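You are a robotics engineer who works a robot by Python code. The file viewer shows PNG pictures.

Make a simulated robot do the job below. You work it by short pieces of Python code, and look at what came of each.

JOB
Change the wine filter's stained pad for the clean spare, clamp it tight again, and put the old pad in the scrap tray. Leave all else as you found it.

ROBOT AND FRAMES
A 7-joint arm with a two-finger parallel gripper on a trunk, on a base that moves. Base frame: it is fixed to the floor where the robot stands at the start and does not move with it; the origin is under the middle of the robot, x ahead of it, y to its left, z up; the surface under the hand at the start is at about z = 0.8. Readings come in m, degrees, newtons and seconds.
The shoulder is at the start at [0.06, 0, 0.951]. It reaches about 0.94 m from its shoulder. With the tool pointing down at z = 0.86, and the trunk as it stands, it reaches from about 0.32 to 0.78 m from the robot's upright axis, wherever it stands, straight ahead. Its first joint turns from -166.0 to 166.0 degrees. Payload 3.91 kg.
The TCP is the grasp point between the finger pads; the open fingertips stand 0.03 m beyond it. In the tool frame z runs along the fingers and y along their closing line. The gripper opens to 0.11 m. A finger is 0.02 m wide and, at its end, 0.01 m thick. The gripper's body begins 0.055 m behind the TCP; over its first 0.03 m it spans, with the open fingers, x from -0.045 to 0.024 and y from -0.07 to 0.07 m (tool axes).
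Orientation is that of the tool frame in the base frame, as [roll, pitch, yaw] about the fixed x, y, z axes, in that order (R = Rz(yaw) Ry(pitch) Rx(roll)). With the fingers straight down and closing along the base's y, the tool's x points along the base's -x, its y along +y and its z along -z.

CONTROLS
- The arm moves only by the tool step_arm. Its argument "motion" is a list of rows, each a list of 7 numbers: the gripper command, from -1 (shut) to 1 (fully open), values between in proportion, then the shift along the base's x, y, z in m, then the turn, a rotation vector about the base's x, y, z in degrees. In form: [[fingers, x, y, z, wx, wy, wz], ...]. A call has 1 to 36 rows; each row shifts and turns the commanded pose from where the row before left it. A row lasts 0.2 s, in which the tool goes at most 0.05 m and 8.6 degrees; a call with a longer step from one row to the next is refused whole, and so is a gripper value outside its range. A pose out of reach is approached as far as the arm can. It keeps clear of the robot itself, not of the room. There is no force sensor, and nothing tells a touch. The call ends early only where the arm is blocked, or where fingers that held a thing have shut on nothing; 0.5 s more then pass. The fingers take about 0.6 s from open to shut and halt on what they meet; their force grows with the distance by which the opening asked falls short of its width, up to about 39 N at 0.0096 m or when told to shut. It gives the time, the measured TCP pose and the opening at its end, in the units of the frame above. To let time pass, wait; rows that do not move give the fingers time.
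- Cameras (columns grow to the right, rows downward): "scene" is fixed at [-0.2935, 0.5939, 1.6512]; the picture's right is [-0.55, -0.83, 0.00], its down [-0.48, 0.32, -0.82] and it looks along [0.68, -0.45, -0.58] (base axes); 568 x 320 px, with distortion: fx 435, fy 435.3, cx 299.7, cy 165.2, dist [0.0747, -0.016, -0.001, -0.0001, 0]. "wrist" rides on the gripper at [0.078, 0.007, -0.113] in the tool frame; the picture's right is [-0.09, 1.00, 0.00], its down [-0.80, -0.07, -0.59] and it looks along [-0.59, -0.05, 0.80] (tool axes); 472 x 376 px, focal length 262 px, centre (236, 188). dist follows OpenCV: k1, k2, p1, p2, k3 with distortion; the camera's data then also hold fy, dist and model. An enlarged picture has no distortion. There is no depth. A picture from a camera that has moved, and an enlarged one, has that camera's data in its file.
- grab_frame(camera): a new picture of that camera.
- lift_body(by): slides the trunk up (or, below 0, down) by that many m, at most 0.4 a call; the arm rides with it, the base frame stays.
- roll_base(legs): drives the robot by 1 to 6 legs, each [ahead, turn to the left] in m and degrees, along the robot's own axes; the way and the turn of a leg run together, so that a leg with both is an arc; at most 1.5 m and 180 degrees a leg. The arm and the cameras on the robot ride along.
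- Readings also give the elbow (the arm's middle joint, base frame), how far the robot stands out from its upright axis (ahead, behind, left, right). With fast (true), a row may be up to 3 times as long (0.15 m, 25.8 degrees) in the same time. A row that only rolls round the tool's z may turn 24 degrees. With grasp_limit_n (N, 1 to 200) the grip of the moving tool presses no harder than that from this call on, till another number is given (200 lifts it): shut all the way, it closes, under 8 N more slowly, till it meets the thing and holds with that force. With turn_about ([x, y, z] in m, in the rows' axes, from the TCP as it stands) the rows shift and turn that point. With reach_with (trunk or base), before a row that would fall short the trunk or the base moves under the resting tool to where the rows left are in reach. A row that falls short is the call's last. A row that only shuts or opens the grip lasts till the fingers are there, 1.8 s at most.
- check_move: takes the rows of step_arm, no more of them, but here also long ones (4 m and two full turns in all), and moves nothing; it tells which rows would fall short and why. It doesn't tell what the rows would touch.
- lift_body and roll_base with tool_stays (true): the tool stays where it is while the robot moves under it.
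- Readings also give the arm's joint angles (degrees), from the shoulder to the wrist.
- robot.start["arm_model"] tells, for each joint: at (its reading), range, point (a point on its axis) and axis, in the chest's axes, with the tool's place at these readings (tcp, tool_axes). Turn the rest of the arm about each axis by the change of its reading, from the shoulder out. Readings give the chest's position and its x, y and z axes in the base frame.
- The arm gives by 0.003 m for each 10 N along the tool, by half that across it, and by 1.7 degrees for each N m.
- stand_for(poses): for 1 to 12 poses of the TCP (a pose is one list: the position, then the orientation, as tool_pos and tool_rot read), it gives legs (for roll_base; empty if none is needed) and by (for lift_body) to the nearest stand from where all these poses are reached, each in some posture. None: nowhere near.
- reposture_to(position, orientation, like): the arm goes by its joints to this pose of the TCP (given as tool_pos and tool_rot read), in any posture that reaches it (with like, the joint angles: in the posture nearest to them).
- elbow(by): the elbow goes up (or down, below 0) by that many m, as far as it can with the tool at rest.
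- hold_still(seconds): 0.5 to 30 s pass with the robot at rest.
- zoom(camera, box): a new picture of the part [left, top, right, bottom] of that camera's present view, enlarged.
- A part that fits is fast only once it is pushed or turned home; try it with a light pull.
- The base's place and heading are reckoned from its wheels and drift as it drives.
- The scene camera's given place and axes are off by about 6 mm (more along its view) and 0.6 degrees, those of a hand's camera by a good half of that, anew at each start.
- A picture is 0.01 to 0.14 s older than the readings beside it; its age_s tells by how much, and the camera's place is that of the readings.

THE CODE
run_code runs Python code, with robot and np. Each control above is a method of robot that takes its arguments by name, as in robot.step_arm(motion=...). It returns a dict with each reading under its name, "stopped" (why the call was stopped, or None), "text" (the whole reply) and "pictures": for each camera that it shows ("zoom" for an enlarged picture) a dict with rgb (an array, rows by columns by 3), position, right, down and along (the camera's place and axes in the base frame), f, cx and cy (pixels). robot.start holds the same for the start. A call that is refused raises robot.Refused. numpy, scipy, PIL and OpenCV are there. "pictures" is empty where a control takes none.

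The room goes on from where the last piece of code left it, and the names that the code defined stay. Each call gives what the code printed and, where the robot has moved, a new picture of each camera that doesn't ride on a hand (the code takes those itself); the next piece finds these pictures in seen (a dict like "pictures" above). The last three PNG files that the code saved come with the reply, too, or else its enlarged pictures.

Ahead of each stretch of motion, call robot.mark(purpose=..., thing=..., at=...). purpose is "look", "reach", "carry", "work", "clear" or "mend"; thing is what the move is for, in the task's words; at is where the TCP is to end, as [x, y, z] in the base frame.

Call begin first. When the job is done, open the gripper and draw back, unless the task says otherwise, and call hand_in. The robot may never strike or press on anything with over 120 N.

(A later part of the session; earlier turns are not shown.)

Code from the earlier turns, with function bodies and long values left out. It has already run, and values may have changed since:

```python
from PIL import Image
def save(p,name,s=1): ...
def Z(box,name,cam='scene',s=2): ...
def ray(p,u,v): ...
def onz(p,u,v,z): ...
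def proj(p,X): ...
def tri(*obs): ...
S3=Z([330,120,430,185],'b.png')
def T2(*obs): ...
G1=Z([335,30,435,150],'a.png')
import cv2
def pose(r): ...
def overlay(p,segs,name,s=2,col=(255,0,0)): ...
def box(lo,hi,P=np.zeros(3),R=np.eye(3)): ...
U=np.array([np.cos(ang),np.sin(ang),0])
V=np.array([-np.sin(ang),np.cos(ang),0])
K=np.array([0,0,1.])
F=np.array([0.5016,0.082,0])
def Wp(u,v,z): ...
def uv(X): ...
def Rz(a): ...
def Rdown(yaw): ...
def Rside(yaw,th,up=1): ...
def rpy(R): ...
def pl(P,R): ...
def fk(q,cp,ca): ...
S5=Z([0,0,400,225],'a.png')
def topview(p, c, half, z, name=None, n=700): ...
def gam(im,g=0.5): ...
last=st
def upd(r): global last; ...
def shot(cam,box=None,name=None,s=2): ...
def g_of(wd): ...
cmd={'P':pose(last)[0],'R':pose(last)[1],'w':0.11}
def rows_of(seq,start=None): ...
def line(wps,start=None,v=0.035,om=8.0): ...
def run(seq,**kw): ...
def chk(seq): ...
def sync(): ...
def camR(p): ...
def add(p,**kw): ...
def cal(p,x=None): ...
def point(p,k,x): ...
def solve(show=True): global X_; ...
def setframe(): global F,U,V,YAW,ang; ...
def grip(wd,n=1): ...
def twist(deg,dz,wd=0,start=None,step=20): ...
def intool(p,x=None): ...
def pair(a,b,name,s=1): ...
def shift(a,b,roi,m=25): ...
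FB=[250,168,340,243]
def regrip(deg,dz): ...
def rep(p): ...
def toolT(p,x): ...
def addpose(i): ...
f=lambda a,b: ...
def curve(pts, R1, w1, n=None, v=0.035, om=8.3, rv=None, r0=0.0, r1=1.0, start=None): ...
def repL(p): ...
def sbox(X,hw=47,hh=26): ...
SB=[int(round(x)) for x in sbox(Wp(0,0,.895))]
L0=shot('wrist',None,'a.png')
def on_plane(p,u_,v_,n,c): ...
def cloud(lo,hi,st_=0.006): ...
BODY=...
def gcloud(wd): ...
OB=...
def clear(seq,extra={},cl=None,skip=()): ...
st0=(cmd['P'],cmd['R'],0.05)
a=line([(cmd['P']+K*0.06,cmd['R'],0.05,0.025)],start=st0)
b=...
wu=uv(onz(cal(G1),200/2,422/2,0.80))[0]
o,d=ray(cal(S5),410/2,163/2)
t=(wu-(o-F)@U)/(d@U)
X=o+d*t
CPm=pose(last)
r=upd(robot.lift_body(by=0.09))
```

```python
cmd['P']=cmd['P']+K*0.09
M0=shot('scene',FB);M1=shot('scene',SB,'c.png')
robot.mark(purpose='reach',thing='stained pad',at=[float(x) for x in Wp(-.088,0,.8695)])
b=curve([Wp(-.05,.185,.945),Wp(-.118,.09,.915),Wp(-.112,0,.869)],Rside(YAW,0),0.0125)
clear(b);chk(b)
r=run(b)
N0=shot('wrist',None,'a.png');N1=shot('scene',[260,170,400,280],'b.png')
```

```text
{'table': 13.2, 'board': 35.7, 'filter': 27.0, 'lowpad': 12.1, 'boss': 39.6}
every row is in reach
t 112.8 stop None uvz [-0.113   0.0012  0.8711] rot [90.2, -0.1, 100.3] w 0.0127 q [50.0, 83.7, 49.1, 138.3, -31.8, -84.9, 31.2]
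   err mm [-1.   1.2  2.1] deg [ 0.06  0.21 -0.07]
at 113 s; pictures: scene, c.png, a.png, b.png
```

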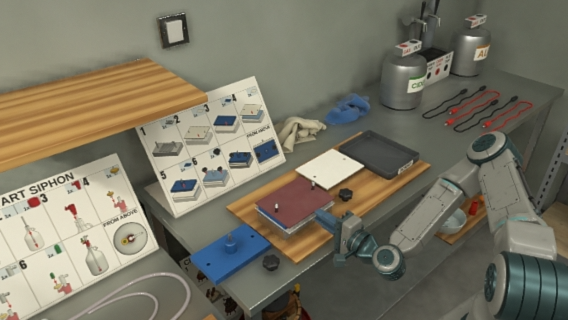

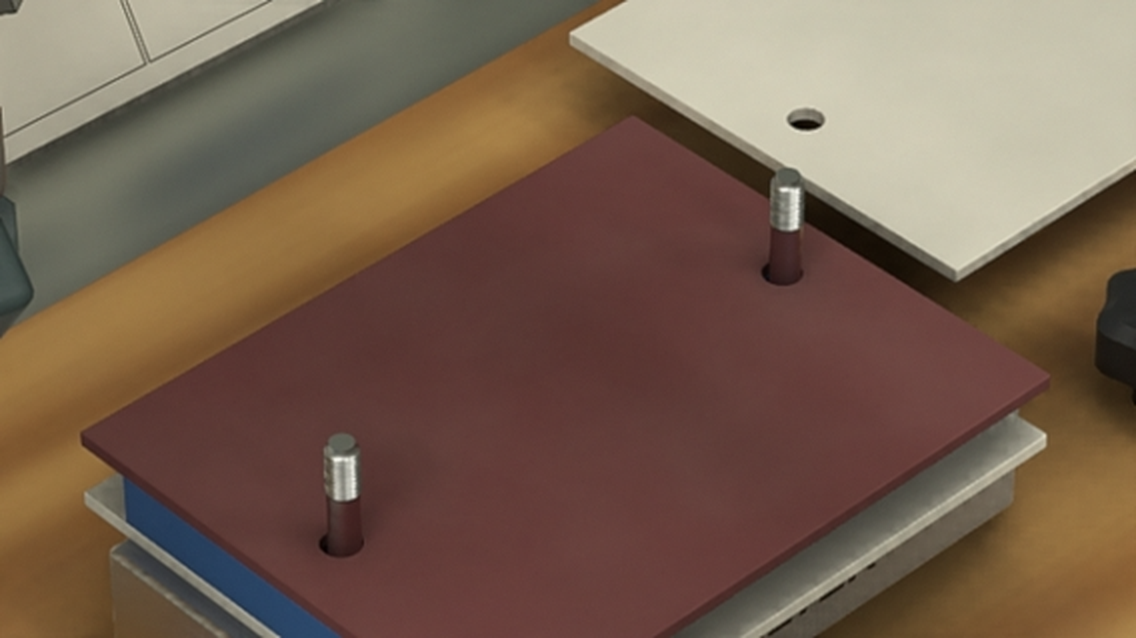

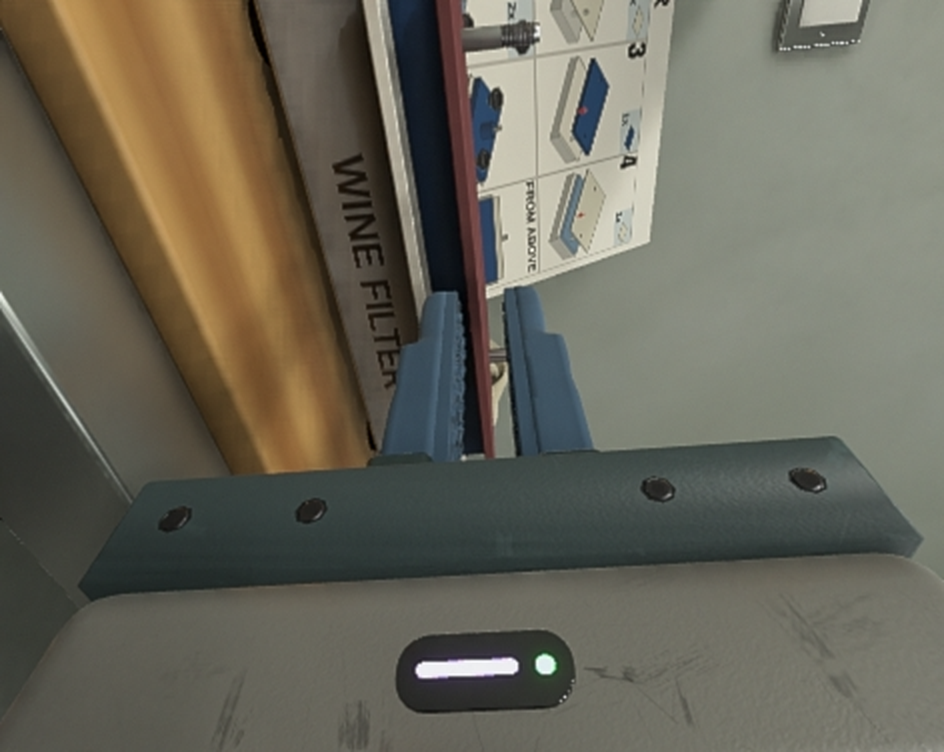

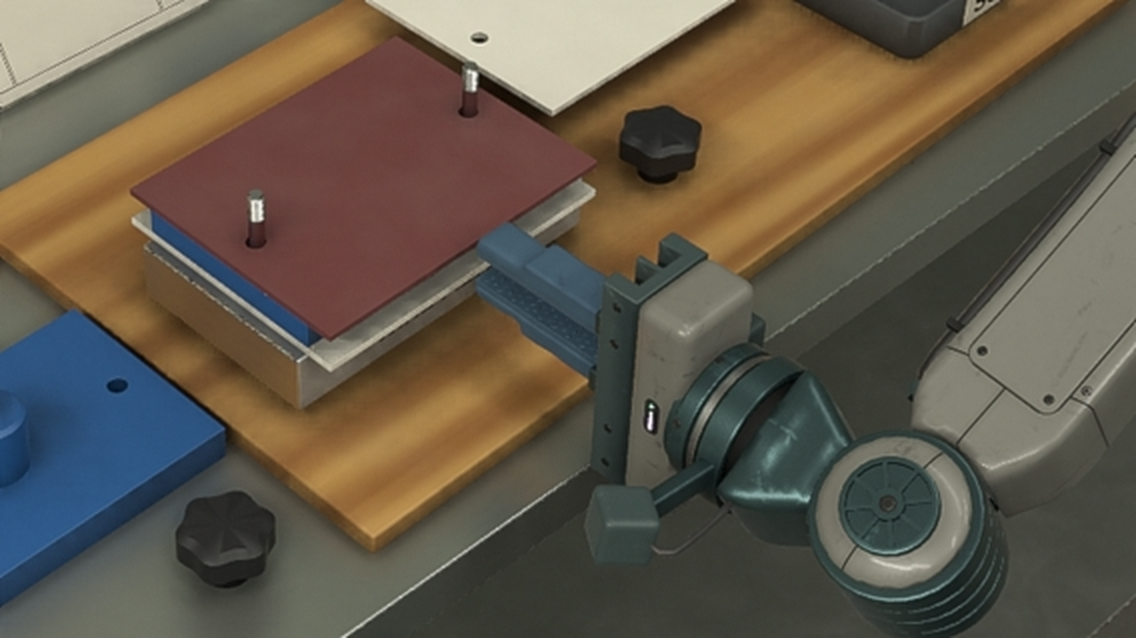

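```python
N2=shot('wrist',[190,115,290,195]);N3=shot('wrist',[200,0,290,72]);N4=shot('scene',[285,195,375,265])
def padsegs(z,u=-.0697): return [[Wp(u,-.0878,z),Wp(u,.0878,z)]]
segs=padsegs(.8687)+padsegs(.8657)+padsegs(.8507)+[[Wp(0,v_,.8687),Wp(0,v_,.8977)] for v_ in(.07,-.07)]
overlay(cal(N2),segs,'a.png',col=(255,255,0));overlay(cal(N3),segs,'b.png',col=(255,255,0))
P,R=pose(last);h=last['gripper_width']/2
overlay(cal(N4),box([-.01,h,0],[.01,h+.01,.03],P,R)+box([-.01,-h-.01,0],[.01,-h,.03],P,R),'c.png',col=(255,255,0))
```

```text
at 113 s; pictures: a.png, b.png, c.png
```

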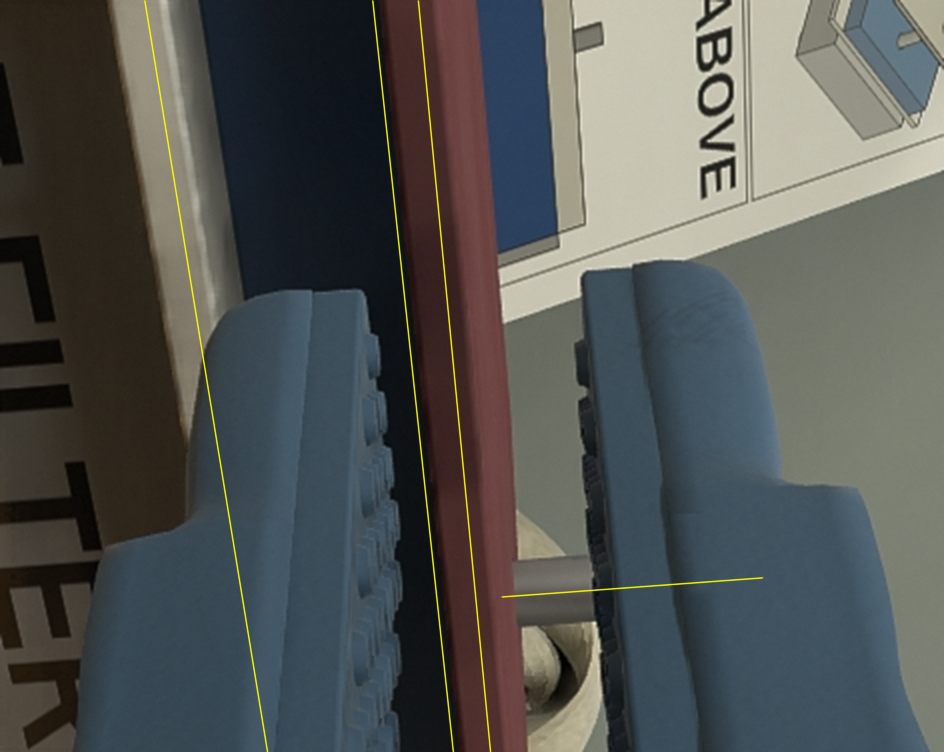

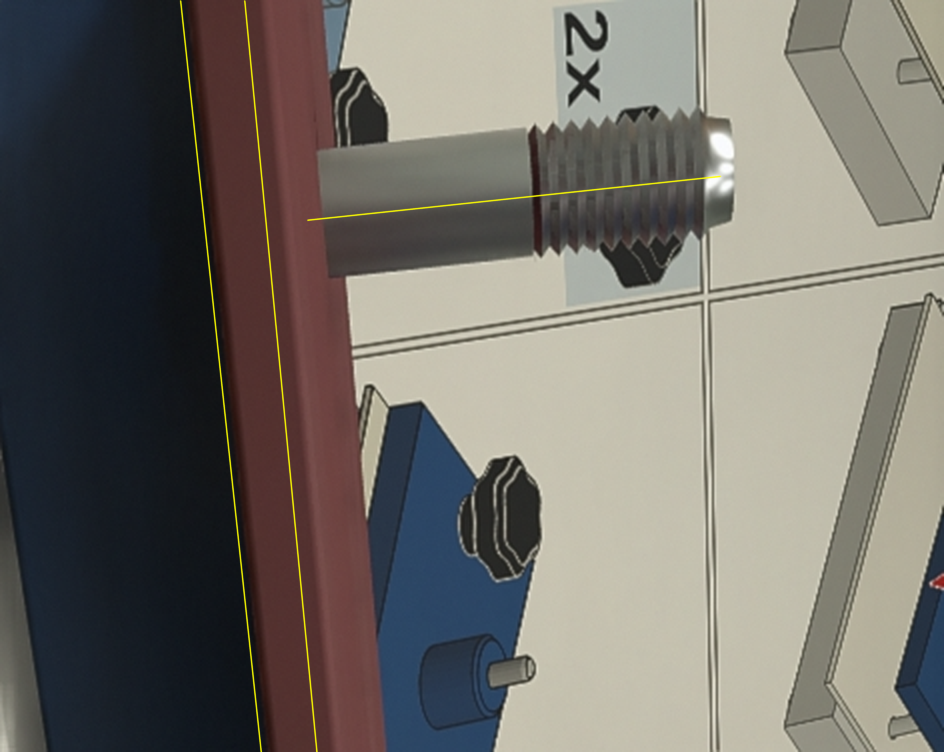

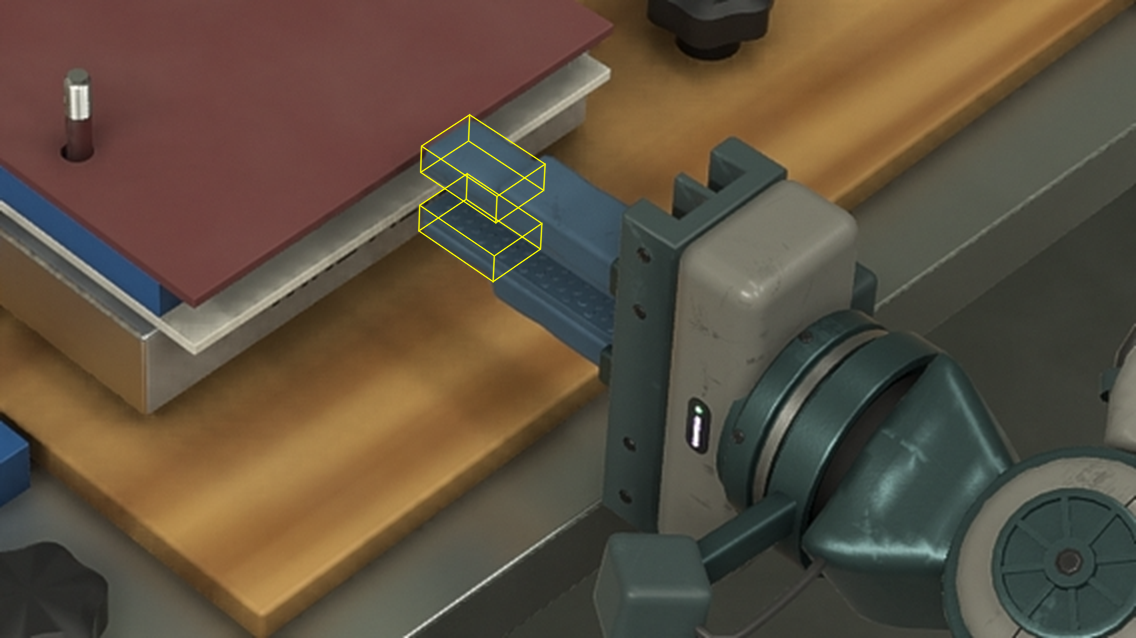

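```python
r=run(line([(Wp(-.102,-.0005,.8684),cmd['R'],0.0125,0.01),(Wp(-.0875,-.0005,.8684),cmd['R'],0.0125,0.005)]))
O2=shot('wrist',[190,115,290,195]);O4=shot('scene',FB,'b.png')
overlay(cal(O2),segs,'a.png',col=(255,255,0))
```

```text
t 114.3 stop None uvz [-0.0883 -0.0002  0.8698] rot [90.2, 0.0, 100.4] w 0.0127 q [48.7, 83.5, 50.6, 134.7, -30.1, -82.2, 32.3]
   err mm [-0.8  0.3  1.4] deg [-0.04  0.2   0.03]
at 114 s; pictures: scene, b.png, a.png
```

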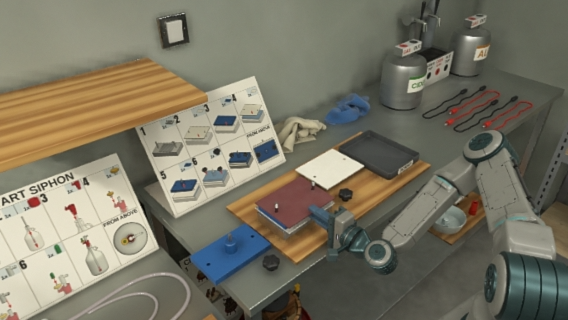

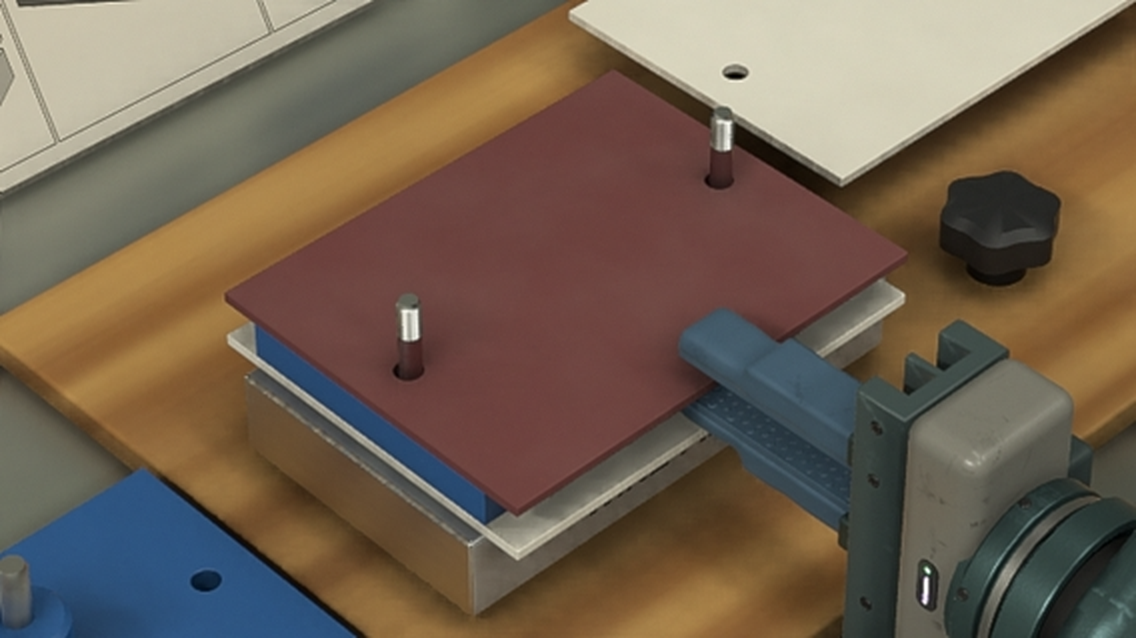

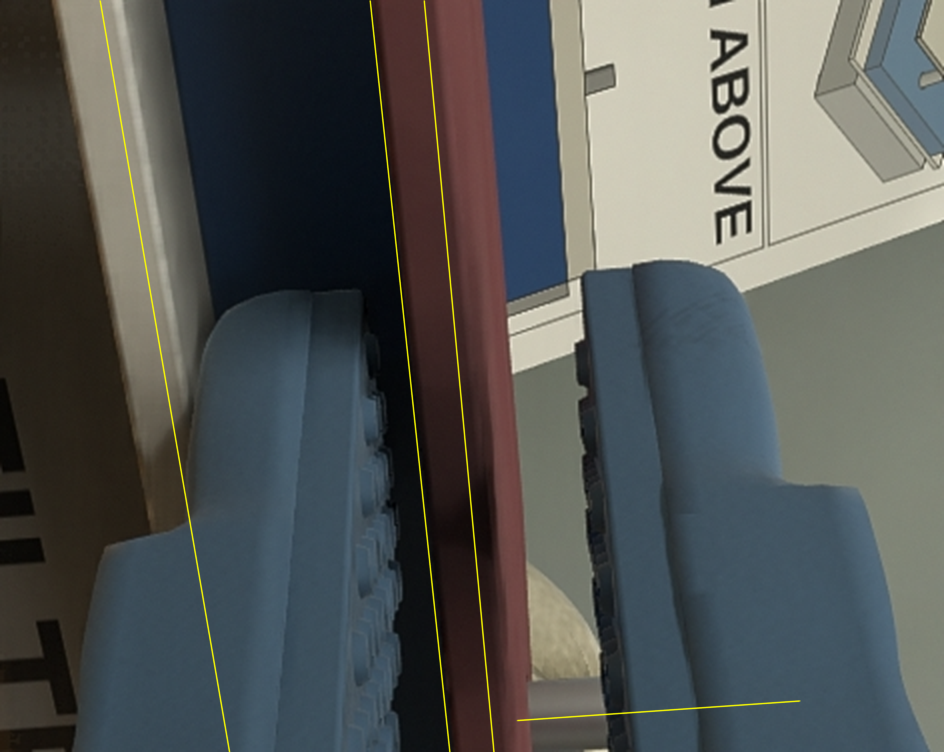

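```python
r=run(grip(0))
O5=shot('scene',FB)
robot.mark(purpose='carry',thing='stained pad',at=[float(x) for x in Wp(.022,-.33,.87)])
old_cmd=(cmd['P'].copy(),cmd['R'].copy())
r=run(line([(cmd['P']+K*0.04,cmd['R'],0,0.006)]))
O6=shot('scene',FB,'a.png');O7=shot('wrist',None,'b.png');O8=shot('wrist',[200,0,290,72],'c.png')
```

```text
t 114.9 stop None uvz [-0.0883 -0.001   0.8699] rot [90.0, -0.2, 100.4] w 0.0027 q [48.8, 83.6, 50.6, 134.5, -30.2, -82.0, 32.5]
   err mm [-0.8 -0.5  1.5] deg [0.2  0.04 0.03]
t 116.8 stop None uvz [-0.0898  0.0009  0.9097] rot [90.1, -0.2, 100.5] w 0.0027 q [50.2, 78.9, 55.1, 137.9, -25.1, -81.1, 31.9]
   err mm [-2.3  1.4  1.3] deg [0.18 0.13 0.13]
at 117 s; pictures: scene, a.png, b.png, c.png
```

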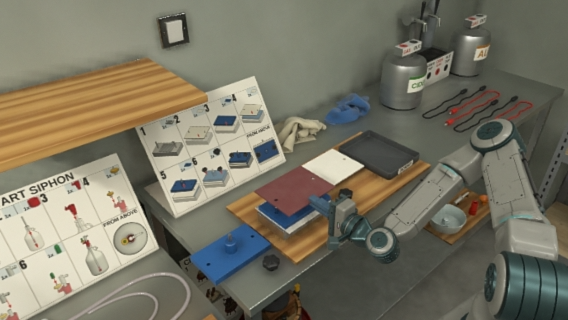

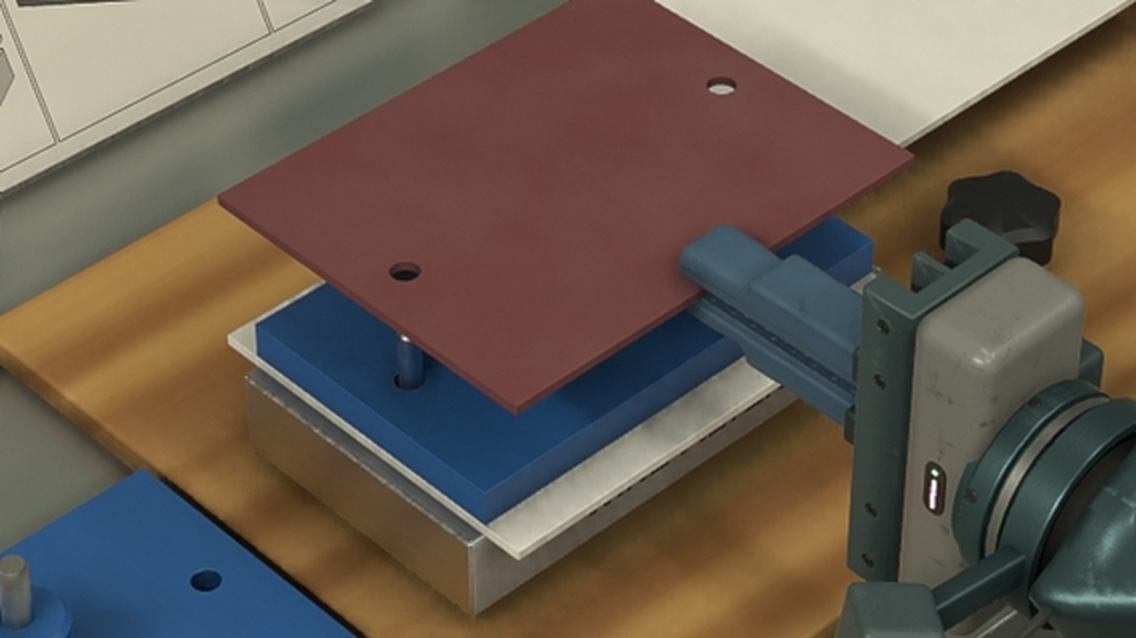

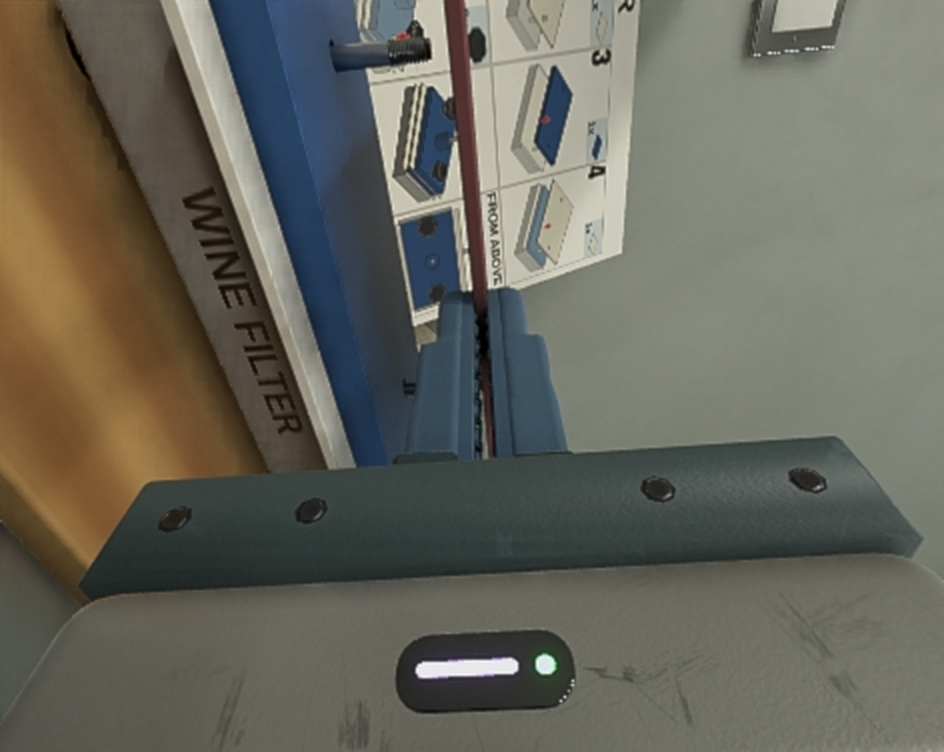

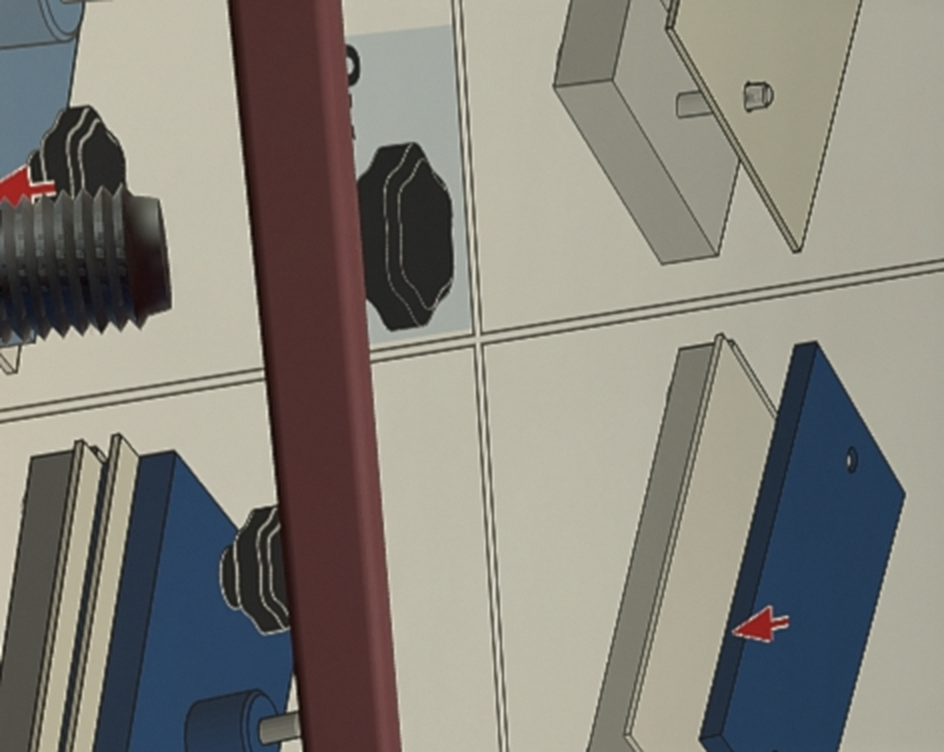

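```python
O9=shot('scene',SB)
T0=shot('scene',[325,122,429,182],'a.png');c=cal(T0)
b_=onz(cal(S3),662/2,590/2,.812);print(uv(b_))
o,d=ray(cal(S3),662/2,529/2);t=np.linalg.norm((b_-o)[:2])/np.linalg.norm(d[:2]);zt=(o+d*t)[2];print('rim z',zt)
im=topview(c,(.02,-.37),.17,zt,n=850)
for g in np.arange(-.14,.19,.02):
    y=int((.19-g)/.34*849);cv2.line(im,(0,y),(849,y),(255,255,0),1);cv2.putText(im,'%.2f'%g,(0,y),0,.4,(255,0,0))
for g in np.arange(-.52,-.2,.02):
    x=int((-.2-g)/.34*849);cv2.line(im,(x,0),(x,849),(255,255,0),1);cv2.putText(im,'%.2f'%g,(x,845),0,.35,(255,0,0))
Image.fromarray(gam(im,.7)).save('b.png')
```

```text
[-0.0858 -0.3312  0.812 ]
rim z 0.8359278429347533
at 117 s; pictures: a.png, b.png
```

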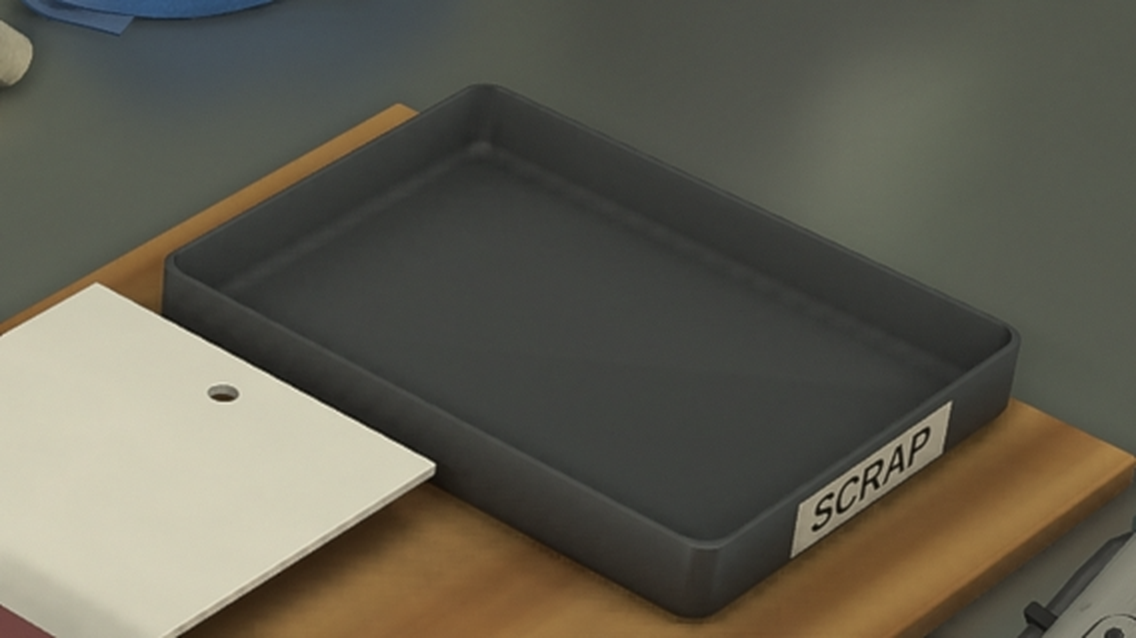

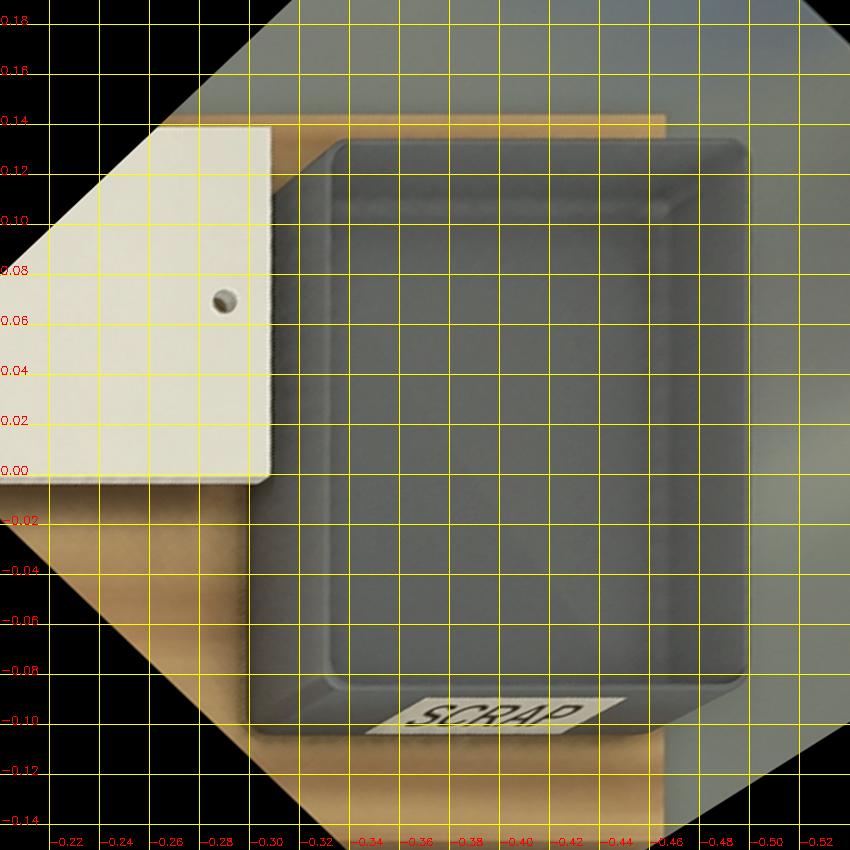

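```python
OB['filter']=([-.055,-.094,.81],[.055,.094,.866])
SP={'spare':([-.001,-.309,.8323],[.139,-.132,.8355])}
TR={'trL':([-.087,-.333,.81],[.134,-.329,.836]),'trR':([-.087,-.5,.81],[.134,-.496,.836]),'trN':([-.087,-.5,.81],[-.083,-.329,.836]),'trF':([.13,-.5,.81],[.134,-.329,.836])}
PADC=cloud([-.088,-.004,.0186],[.088,.0015,.158])
Rt=Rside(YAW-90,21)
s=curve([Wp(-.088,-.08,.935),Wp(-.035,-.25,.945),Wp(.024,-.337,.905)],Rt,0,om=6.5)
clear(s,{**SP,**TR});clear(s,{**SP,**TR},cl=PADC)
def edgepose(E,yaw,th,wd,L):
    R=Rside(yaw,th);return (E-R@np.array([0,-wd/2,.03-L]),R,wd)
def Et(ph): return Wp(.024,-.485+.1394*np.cos(np.radians(ph)),.8155+.1394*np.sin(np.radians(ph)))
e0=edgepose(Et(22),YAW-90,21,.003,.0114);print(uv(e0[0]))
s2=line([(e0[0],Rt,0,0.01)],start=s[-1])
s3=[edgepose(Et(22-12*t),YAW-90,21+29*t,.016,.0114*(1-t*t)+.002*t*t) for t in np.linspace(0,1,7)]
clear(s2+s3,{**SP,**TR});print(len(s+s2+s3));chk(s+s2+s3)
```

```text
{'filter': 37.4, 'spare': 36.9}
{'board': 32.6, 'studL': 12.5, 'studR': 9.6, 'trR': 15.6, 'trN': 20.9, 'trF': 20.0}
[ 0.024  -0.3389  0.8758]
{'table': 31.4, 'board': 19.4, 'studR': 24.9, 'spare': 7.7, 'trL': 3.2}
25
every row is in reach
at 117 s; pictures: scene
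```

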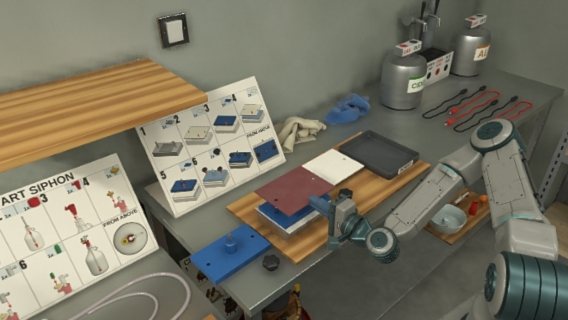

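```python
r=run(s)
Q0=shot('scene',[300,105,440,195]);Q1=shot('wrist',None,'b.png')
P,R=pose(last)
ol=[P+R@np.array(x) for x in [(-.088,.0015,.0186),(.088,.0015,.0186),(.088,-.001,.158),(-.088,-.001,.158),(-.088,.0015,.0186)]]
overlay(cal(Q0),[ol],'a.png',col=(255,255,0));print(uv(np.array(ol)))
```

```text
t 120.2 stop None uvz [ 0.0234 -0.337   0.9037] rot [111.1, 0.0, 10.1] w 0.0026 q [37.2, 88.3, 75.1, 67.8, 33.0, -103.1, 19.7]
   err mm [-0.6  0.  -1.3] deg [ 0.1   0.02 -0.27]
[[-0.0647 -0.3544  0.8984]
 [ 0.1113 -0.3553  0.8984]
 [ 0.1107 -0.4844  0.8459]
 [-0.0653 -0.4836  0.8459]
 [-0.0647 -0.3544  0.8984]]
at 120 s; pictures: scene, b.png, a.png
```

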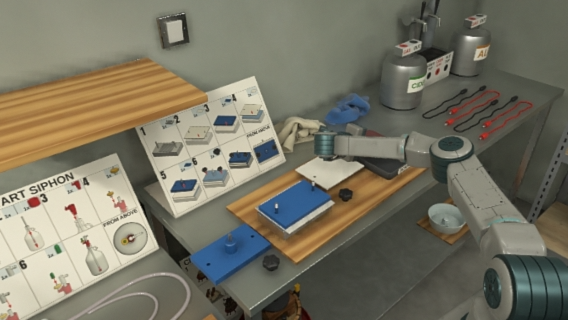

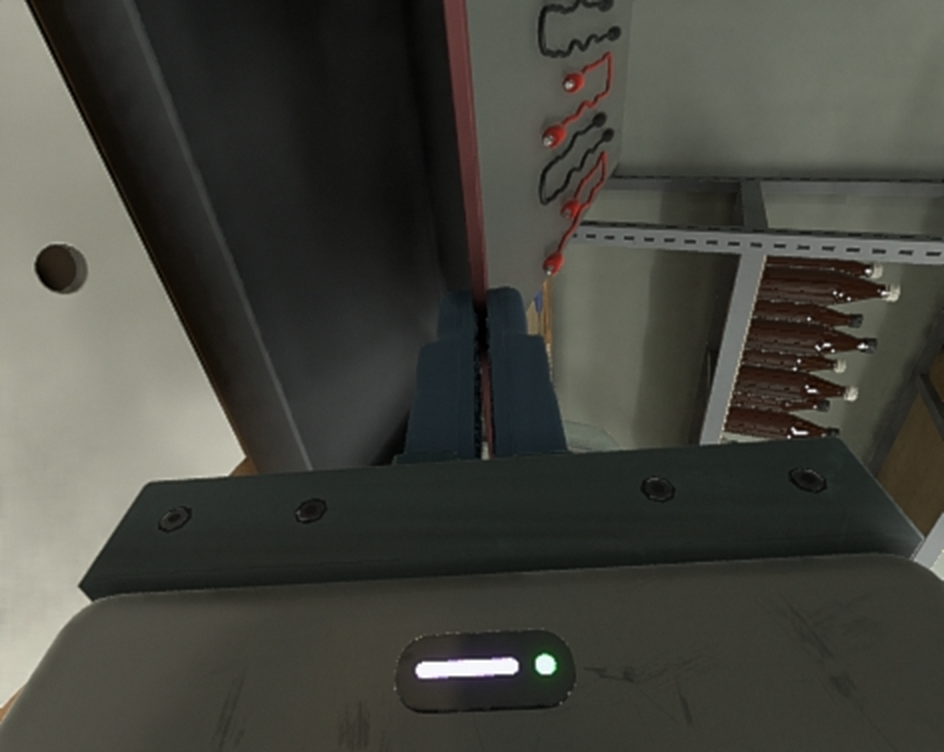

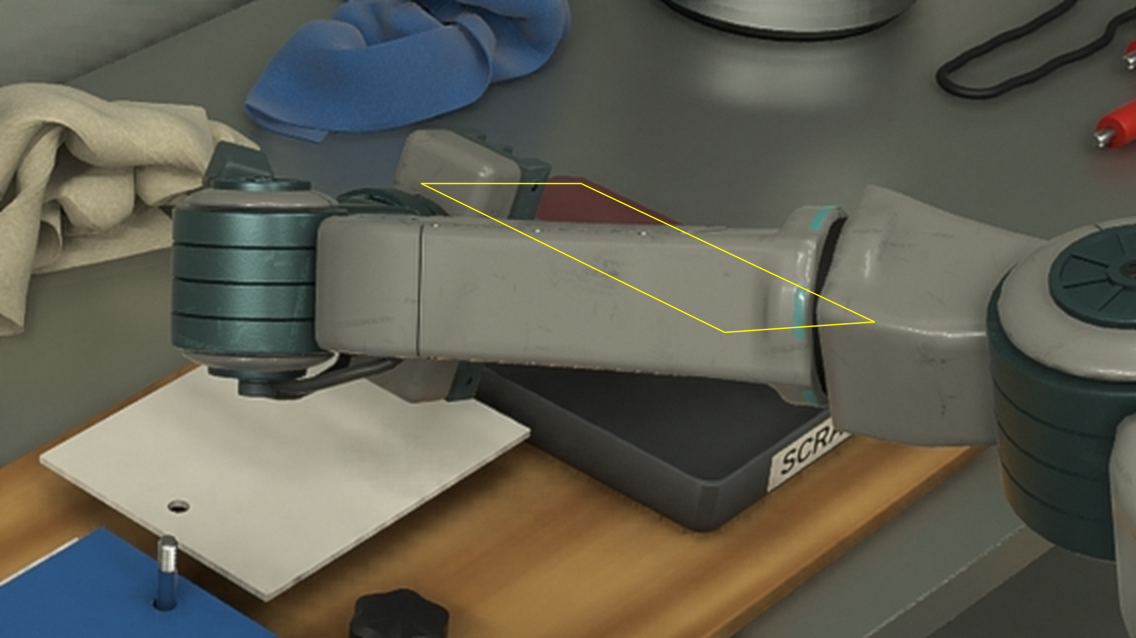

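```python
dv=V*0.001
s2=line([(e0[0]+dv+K*0.001,Rt,0,0.01)])
s3=[(p+dv+K*0.002,R_,w_) for p,R_,w_ in s3]
r=run(s2+[(s2[-1][0],s2[-1][1],0.016)]+s3[1:])
Q0=shot('scene',[300,105,440,195],'a.png');Q1=shot('wrist',None,'b.png')
```

```text
t 122.8 stop None uvz [ 0.0231 -0.336   0.8684] rot [139.7, 0.1, 10.4] w 0.0154 q [40.8, 91.3, 88.2, 63.0, 50.1, -96.2, 10.8]
   err mm [-0.9 -1.1  0.1] deg [-0.31  0.04  0.03]
at 123 s; pictures: scene, a.png, b.png
```

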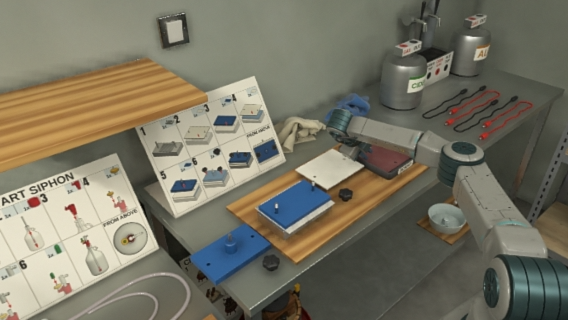

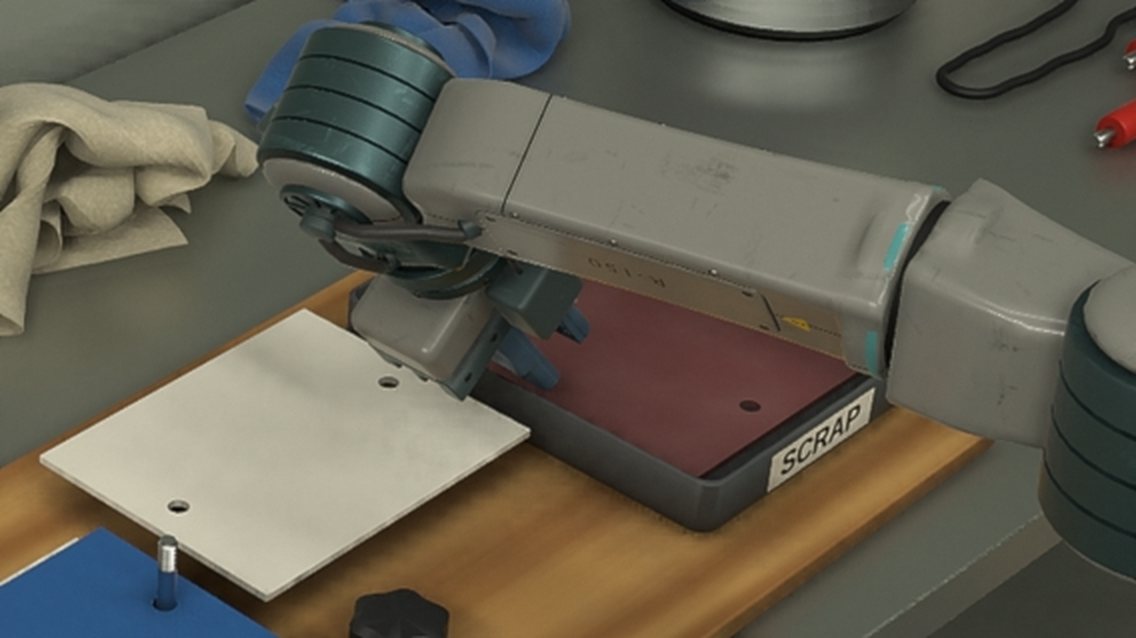

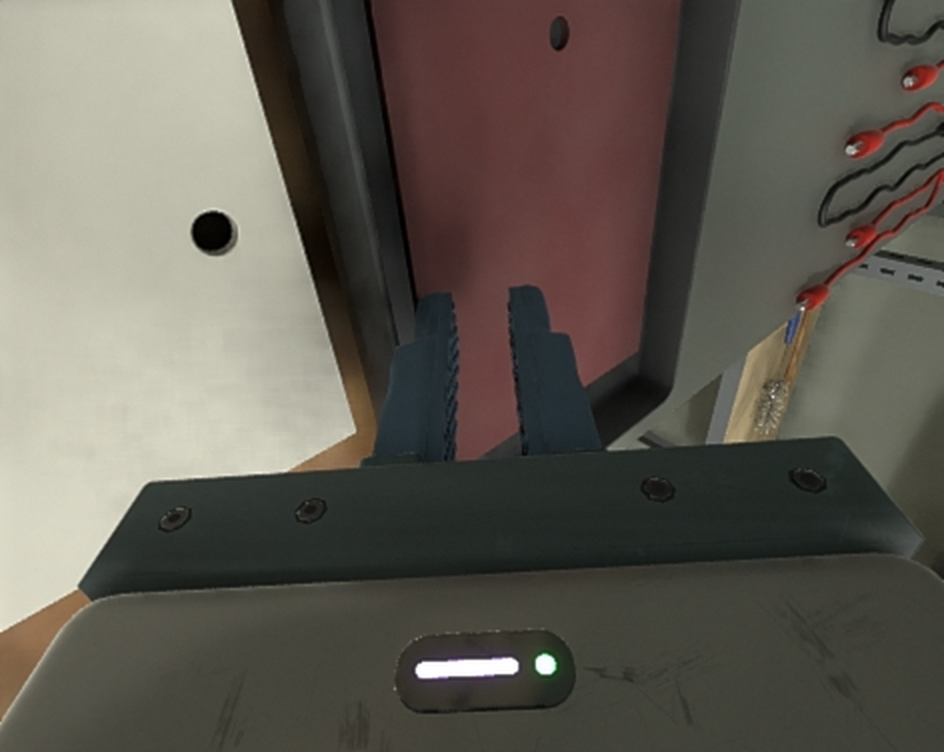

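```python
sn=(point(None,'s_nl',X_)+point(None,'s_nr',X_))/2;print(uv(sn),np.degrees(X_['S'][2]),YAW)
ES=sn-K*0.003
pre=edgepose(ES-K*0.002,YAW,25,.016,-.012)
robot.mark(purpose='reach',thing='clean spare pad',at=[float(x) for x in edgepose(ES-K*0.002,YAW,25,.016,.012)[0]])
print(uv(pre[0]))
s=curve([Wp(.012,-.32,.90),Wp(-.045,-.25,.895),pre[0]+K*0.018-U*0.008,pre[0]],pre[1],.016,r1=0.85,om=8)
clear(s,{**SP,**TR});chk(s);print(len(s))
```

```text
[ 0.0002 -0.2202  0.8353] 10.345341383985387 10.37415956914718
[-0.0345 -0.2202  0.8553]
{'table': 25.9, 'board': 13.9, 'kR': 27.2, 'spare': 9.6, 'trL': 8.2}
every row is in reach
14
at 123 s; pictures: scene
```

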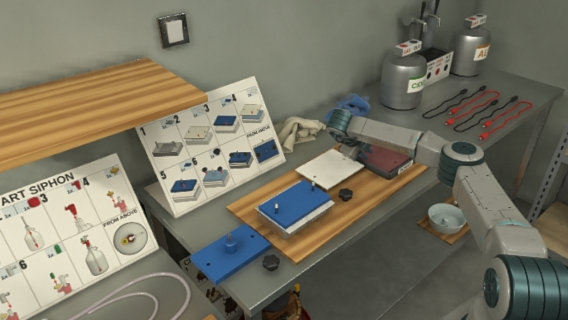

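```python
r=run(s)
R0_=shot('wrist',None,'a.png');R1_=shot('wrist',[170,100,310,212]);R2_=shot('scene',[310,140,420,220],'c.png')
def spsegs(): return [[Wp(.0002,-.308,z),Wp(.0002,-.132,z)] for z in (.8353,.8323)]+[[Wp(.0165,-.267,.812),Wp(.0165,-.177,.812)]]
overlay(cal(R1_),spsegs(),'b.png',col=(255,0,0))
```

```text
t 126.0 stop None uvz [-0.0364 -0.2188  0.8567] rot [114.8, -0.1, 100.2] w 0.0154 q [77.7, 95.4, 77.2, 113.9, 23.6, -30.6, -25.5]
   err mm [-1.9  1.5  1.4] deg [ 0.13 -0.18 -0.17]
at 126 s; pictures: scene, a.png, c.png, b.png
```

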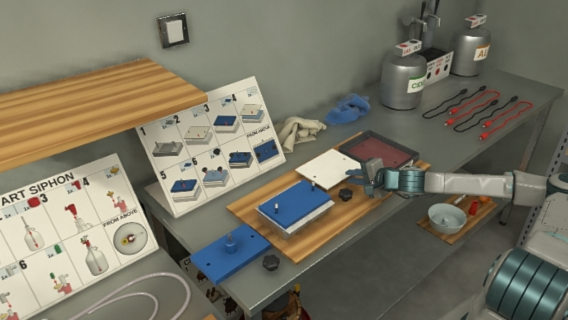

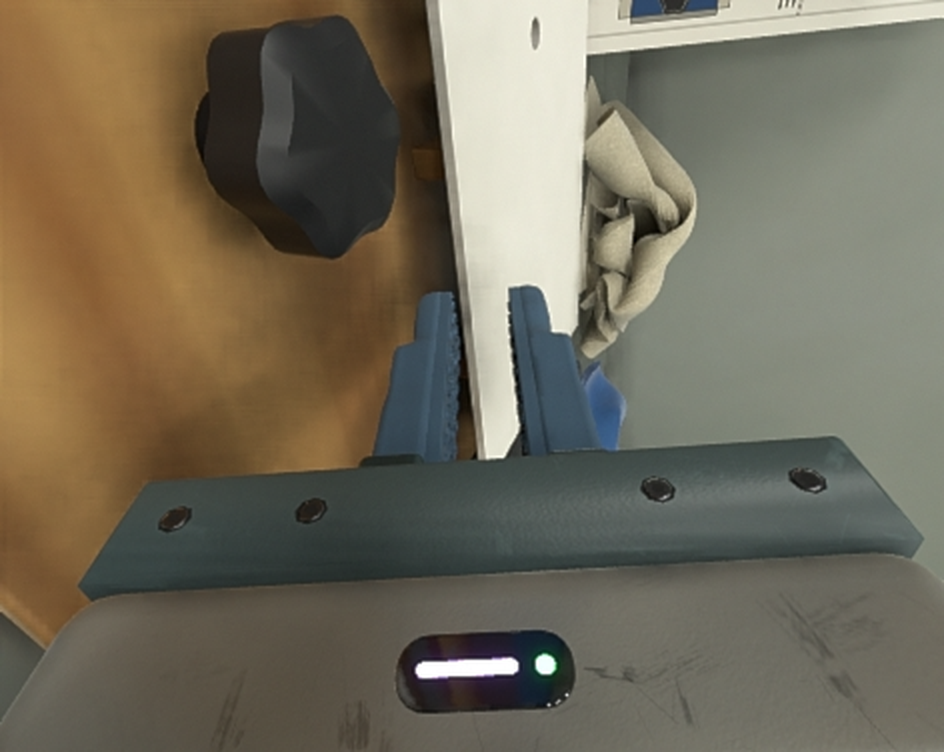

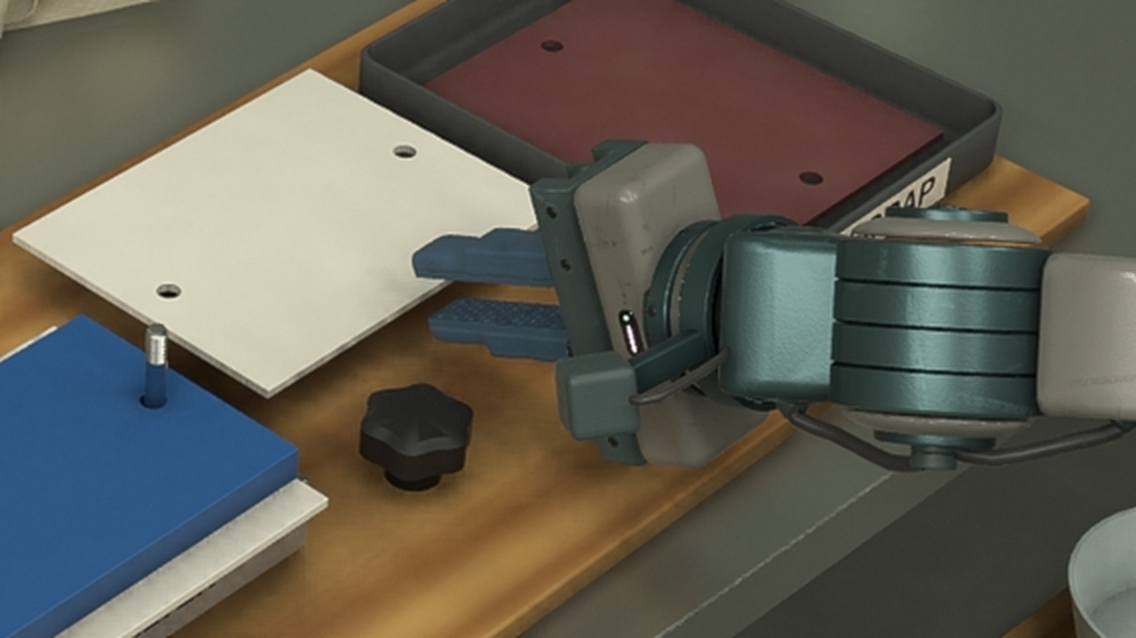

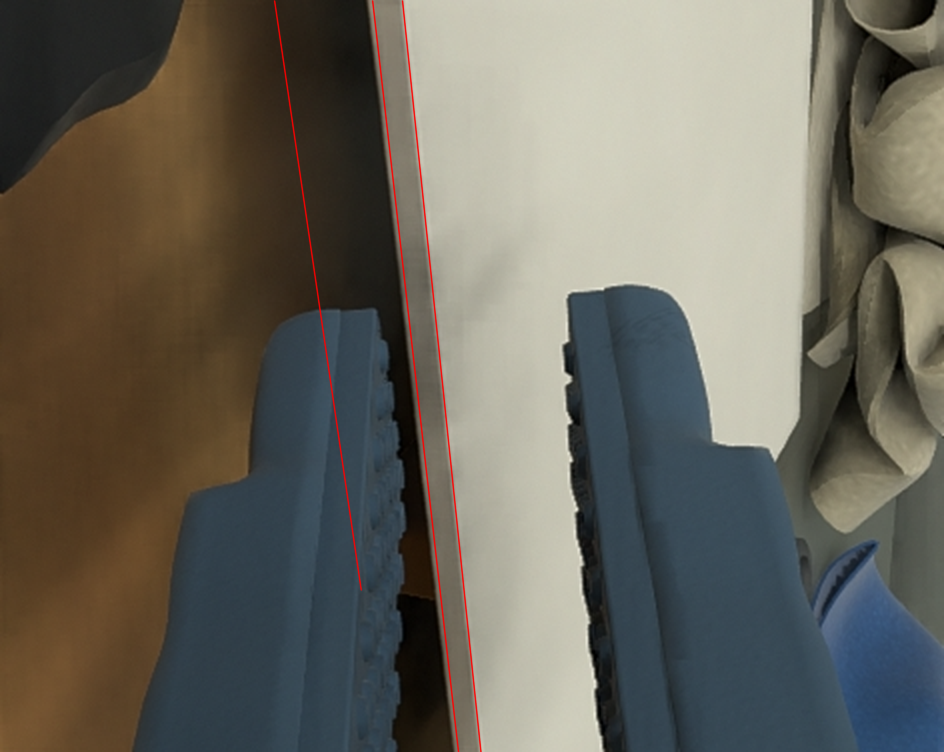

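```python
P,R=pose(last);print('edge in tool',R.T@(ES-P))
ins=edgepose(ES-K*0.0028+U*0.0008-V*0.0008,YAW,25,.016,.012)
s=line([(ins[0],ins[1],.016,0.007)]);clear(s,{**SP,**TR})
r=run(s)
P,R=pose(last);print('edge in tool',R.T@(ES-P))
R0_=shot('wrist',None,'a.png');R1_=shot('wrist',[170,100,310,212]);R3_=shot('scene',[310,140,420,220],'c.png')
overlay(cal(R1_),spsegs(),'b.png',col=(255,0,0));print(shift(R2_,R3_,(70,130,100,160)),shift(R2_,R3_,(185,60,220,90)))
```

```text
edge in tool [-0.0014 -0.0068  0.0435]
{'table': 14.9, 'board': 2.9, 'kR': 16.1, 'spare': 1.6}
t 127.2 stop None uvz [-0.0128 -0.2224  0.8454] rot [114.8, -0.1, 100.2] w 0.0154 q [74.4, 96.2, 76.8, 109.1, 23.2, -29.1, -25.3]
   err mm [-0.9 -1.3  1. ] deg [ 0.13 -0.18 -0.17]
edge in tool [ 0.0022 -0.0064  0.0173]
[-0.2484 -0.1573  0.9936] [-0.1749 -0.089   0.9973]
at 127 s; pictures: scene, a.png, c.png, b.png
```

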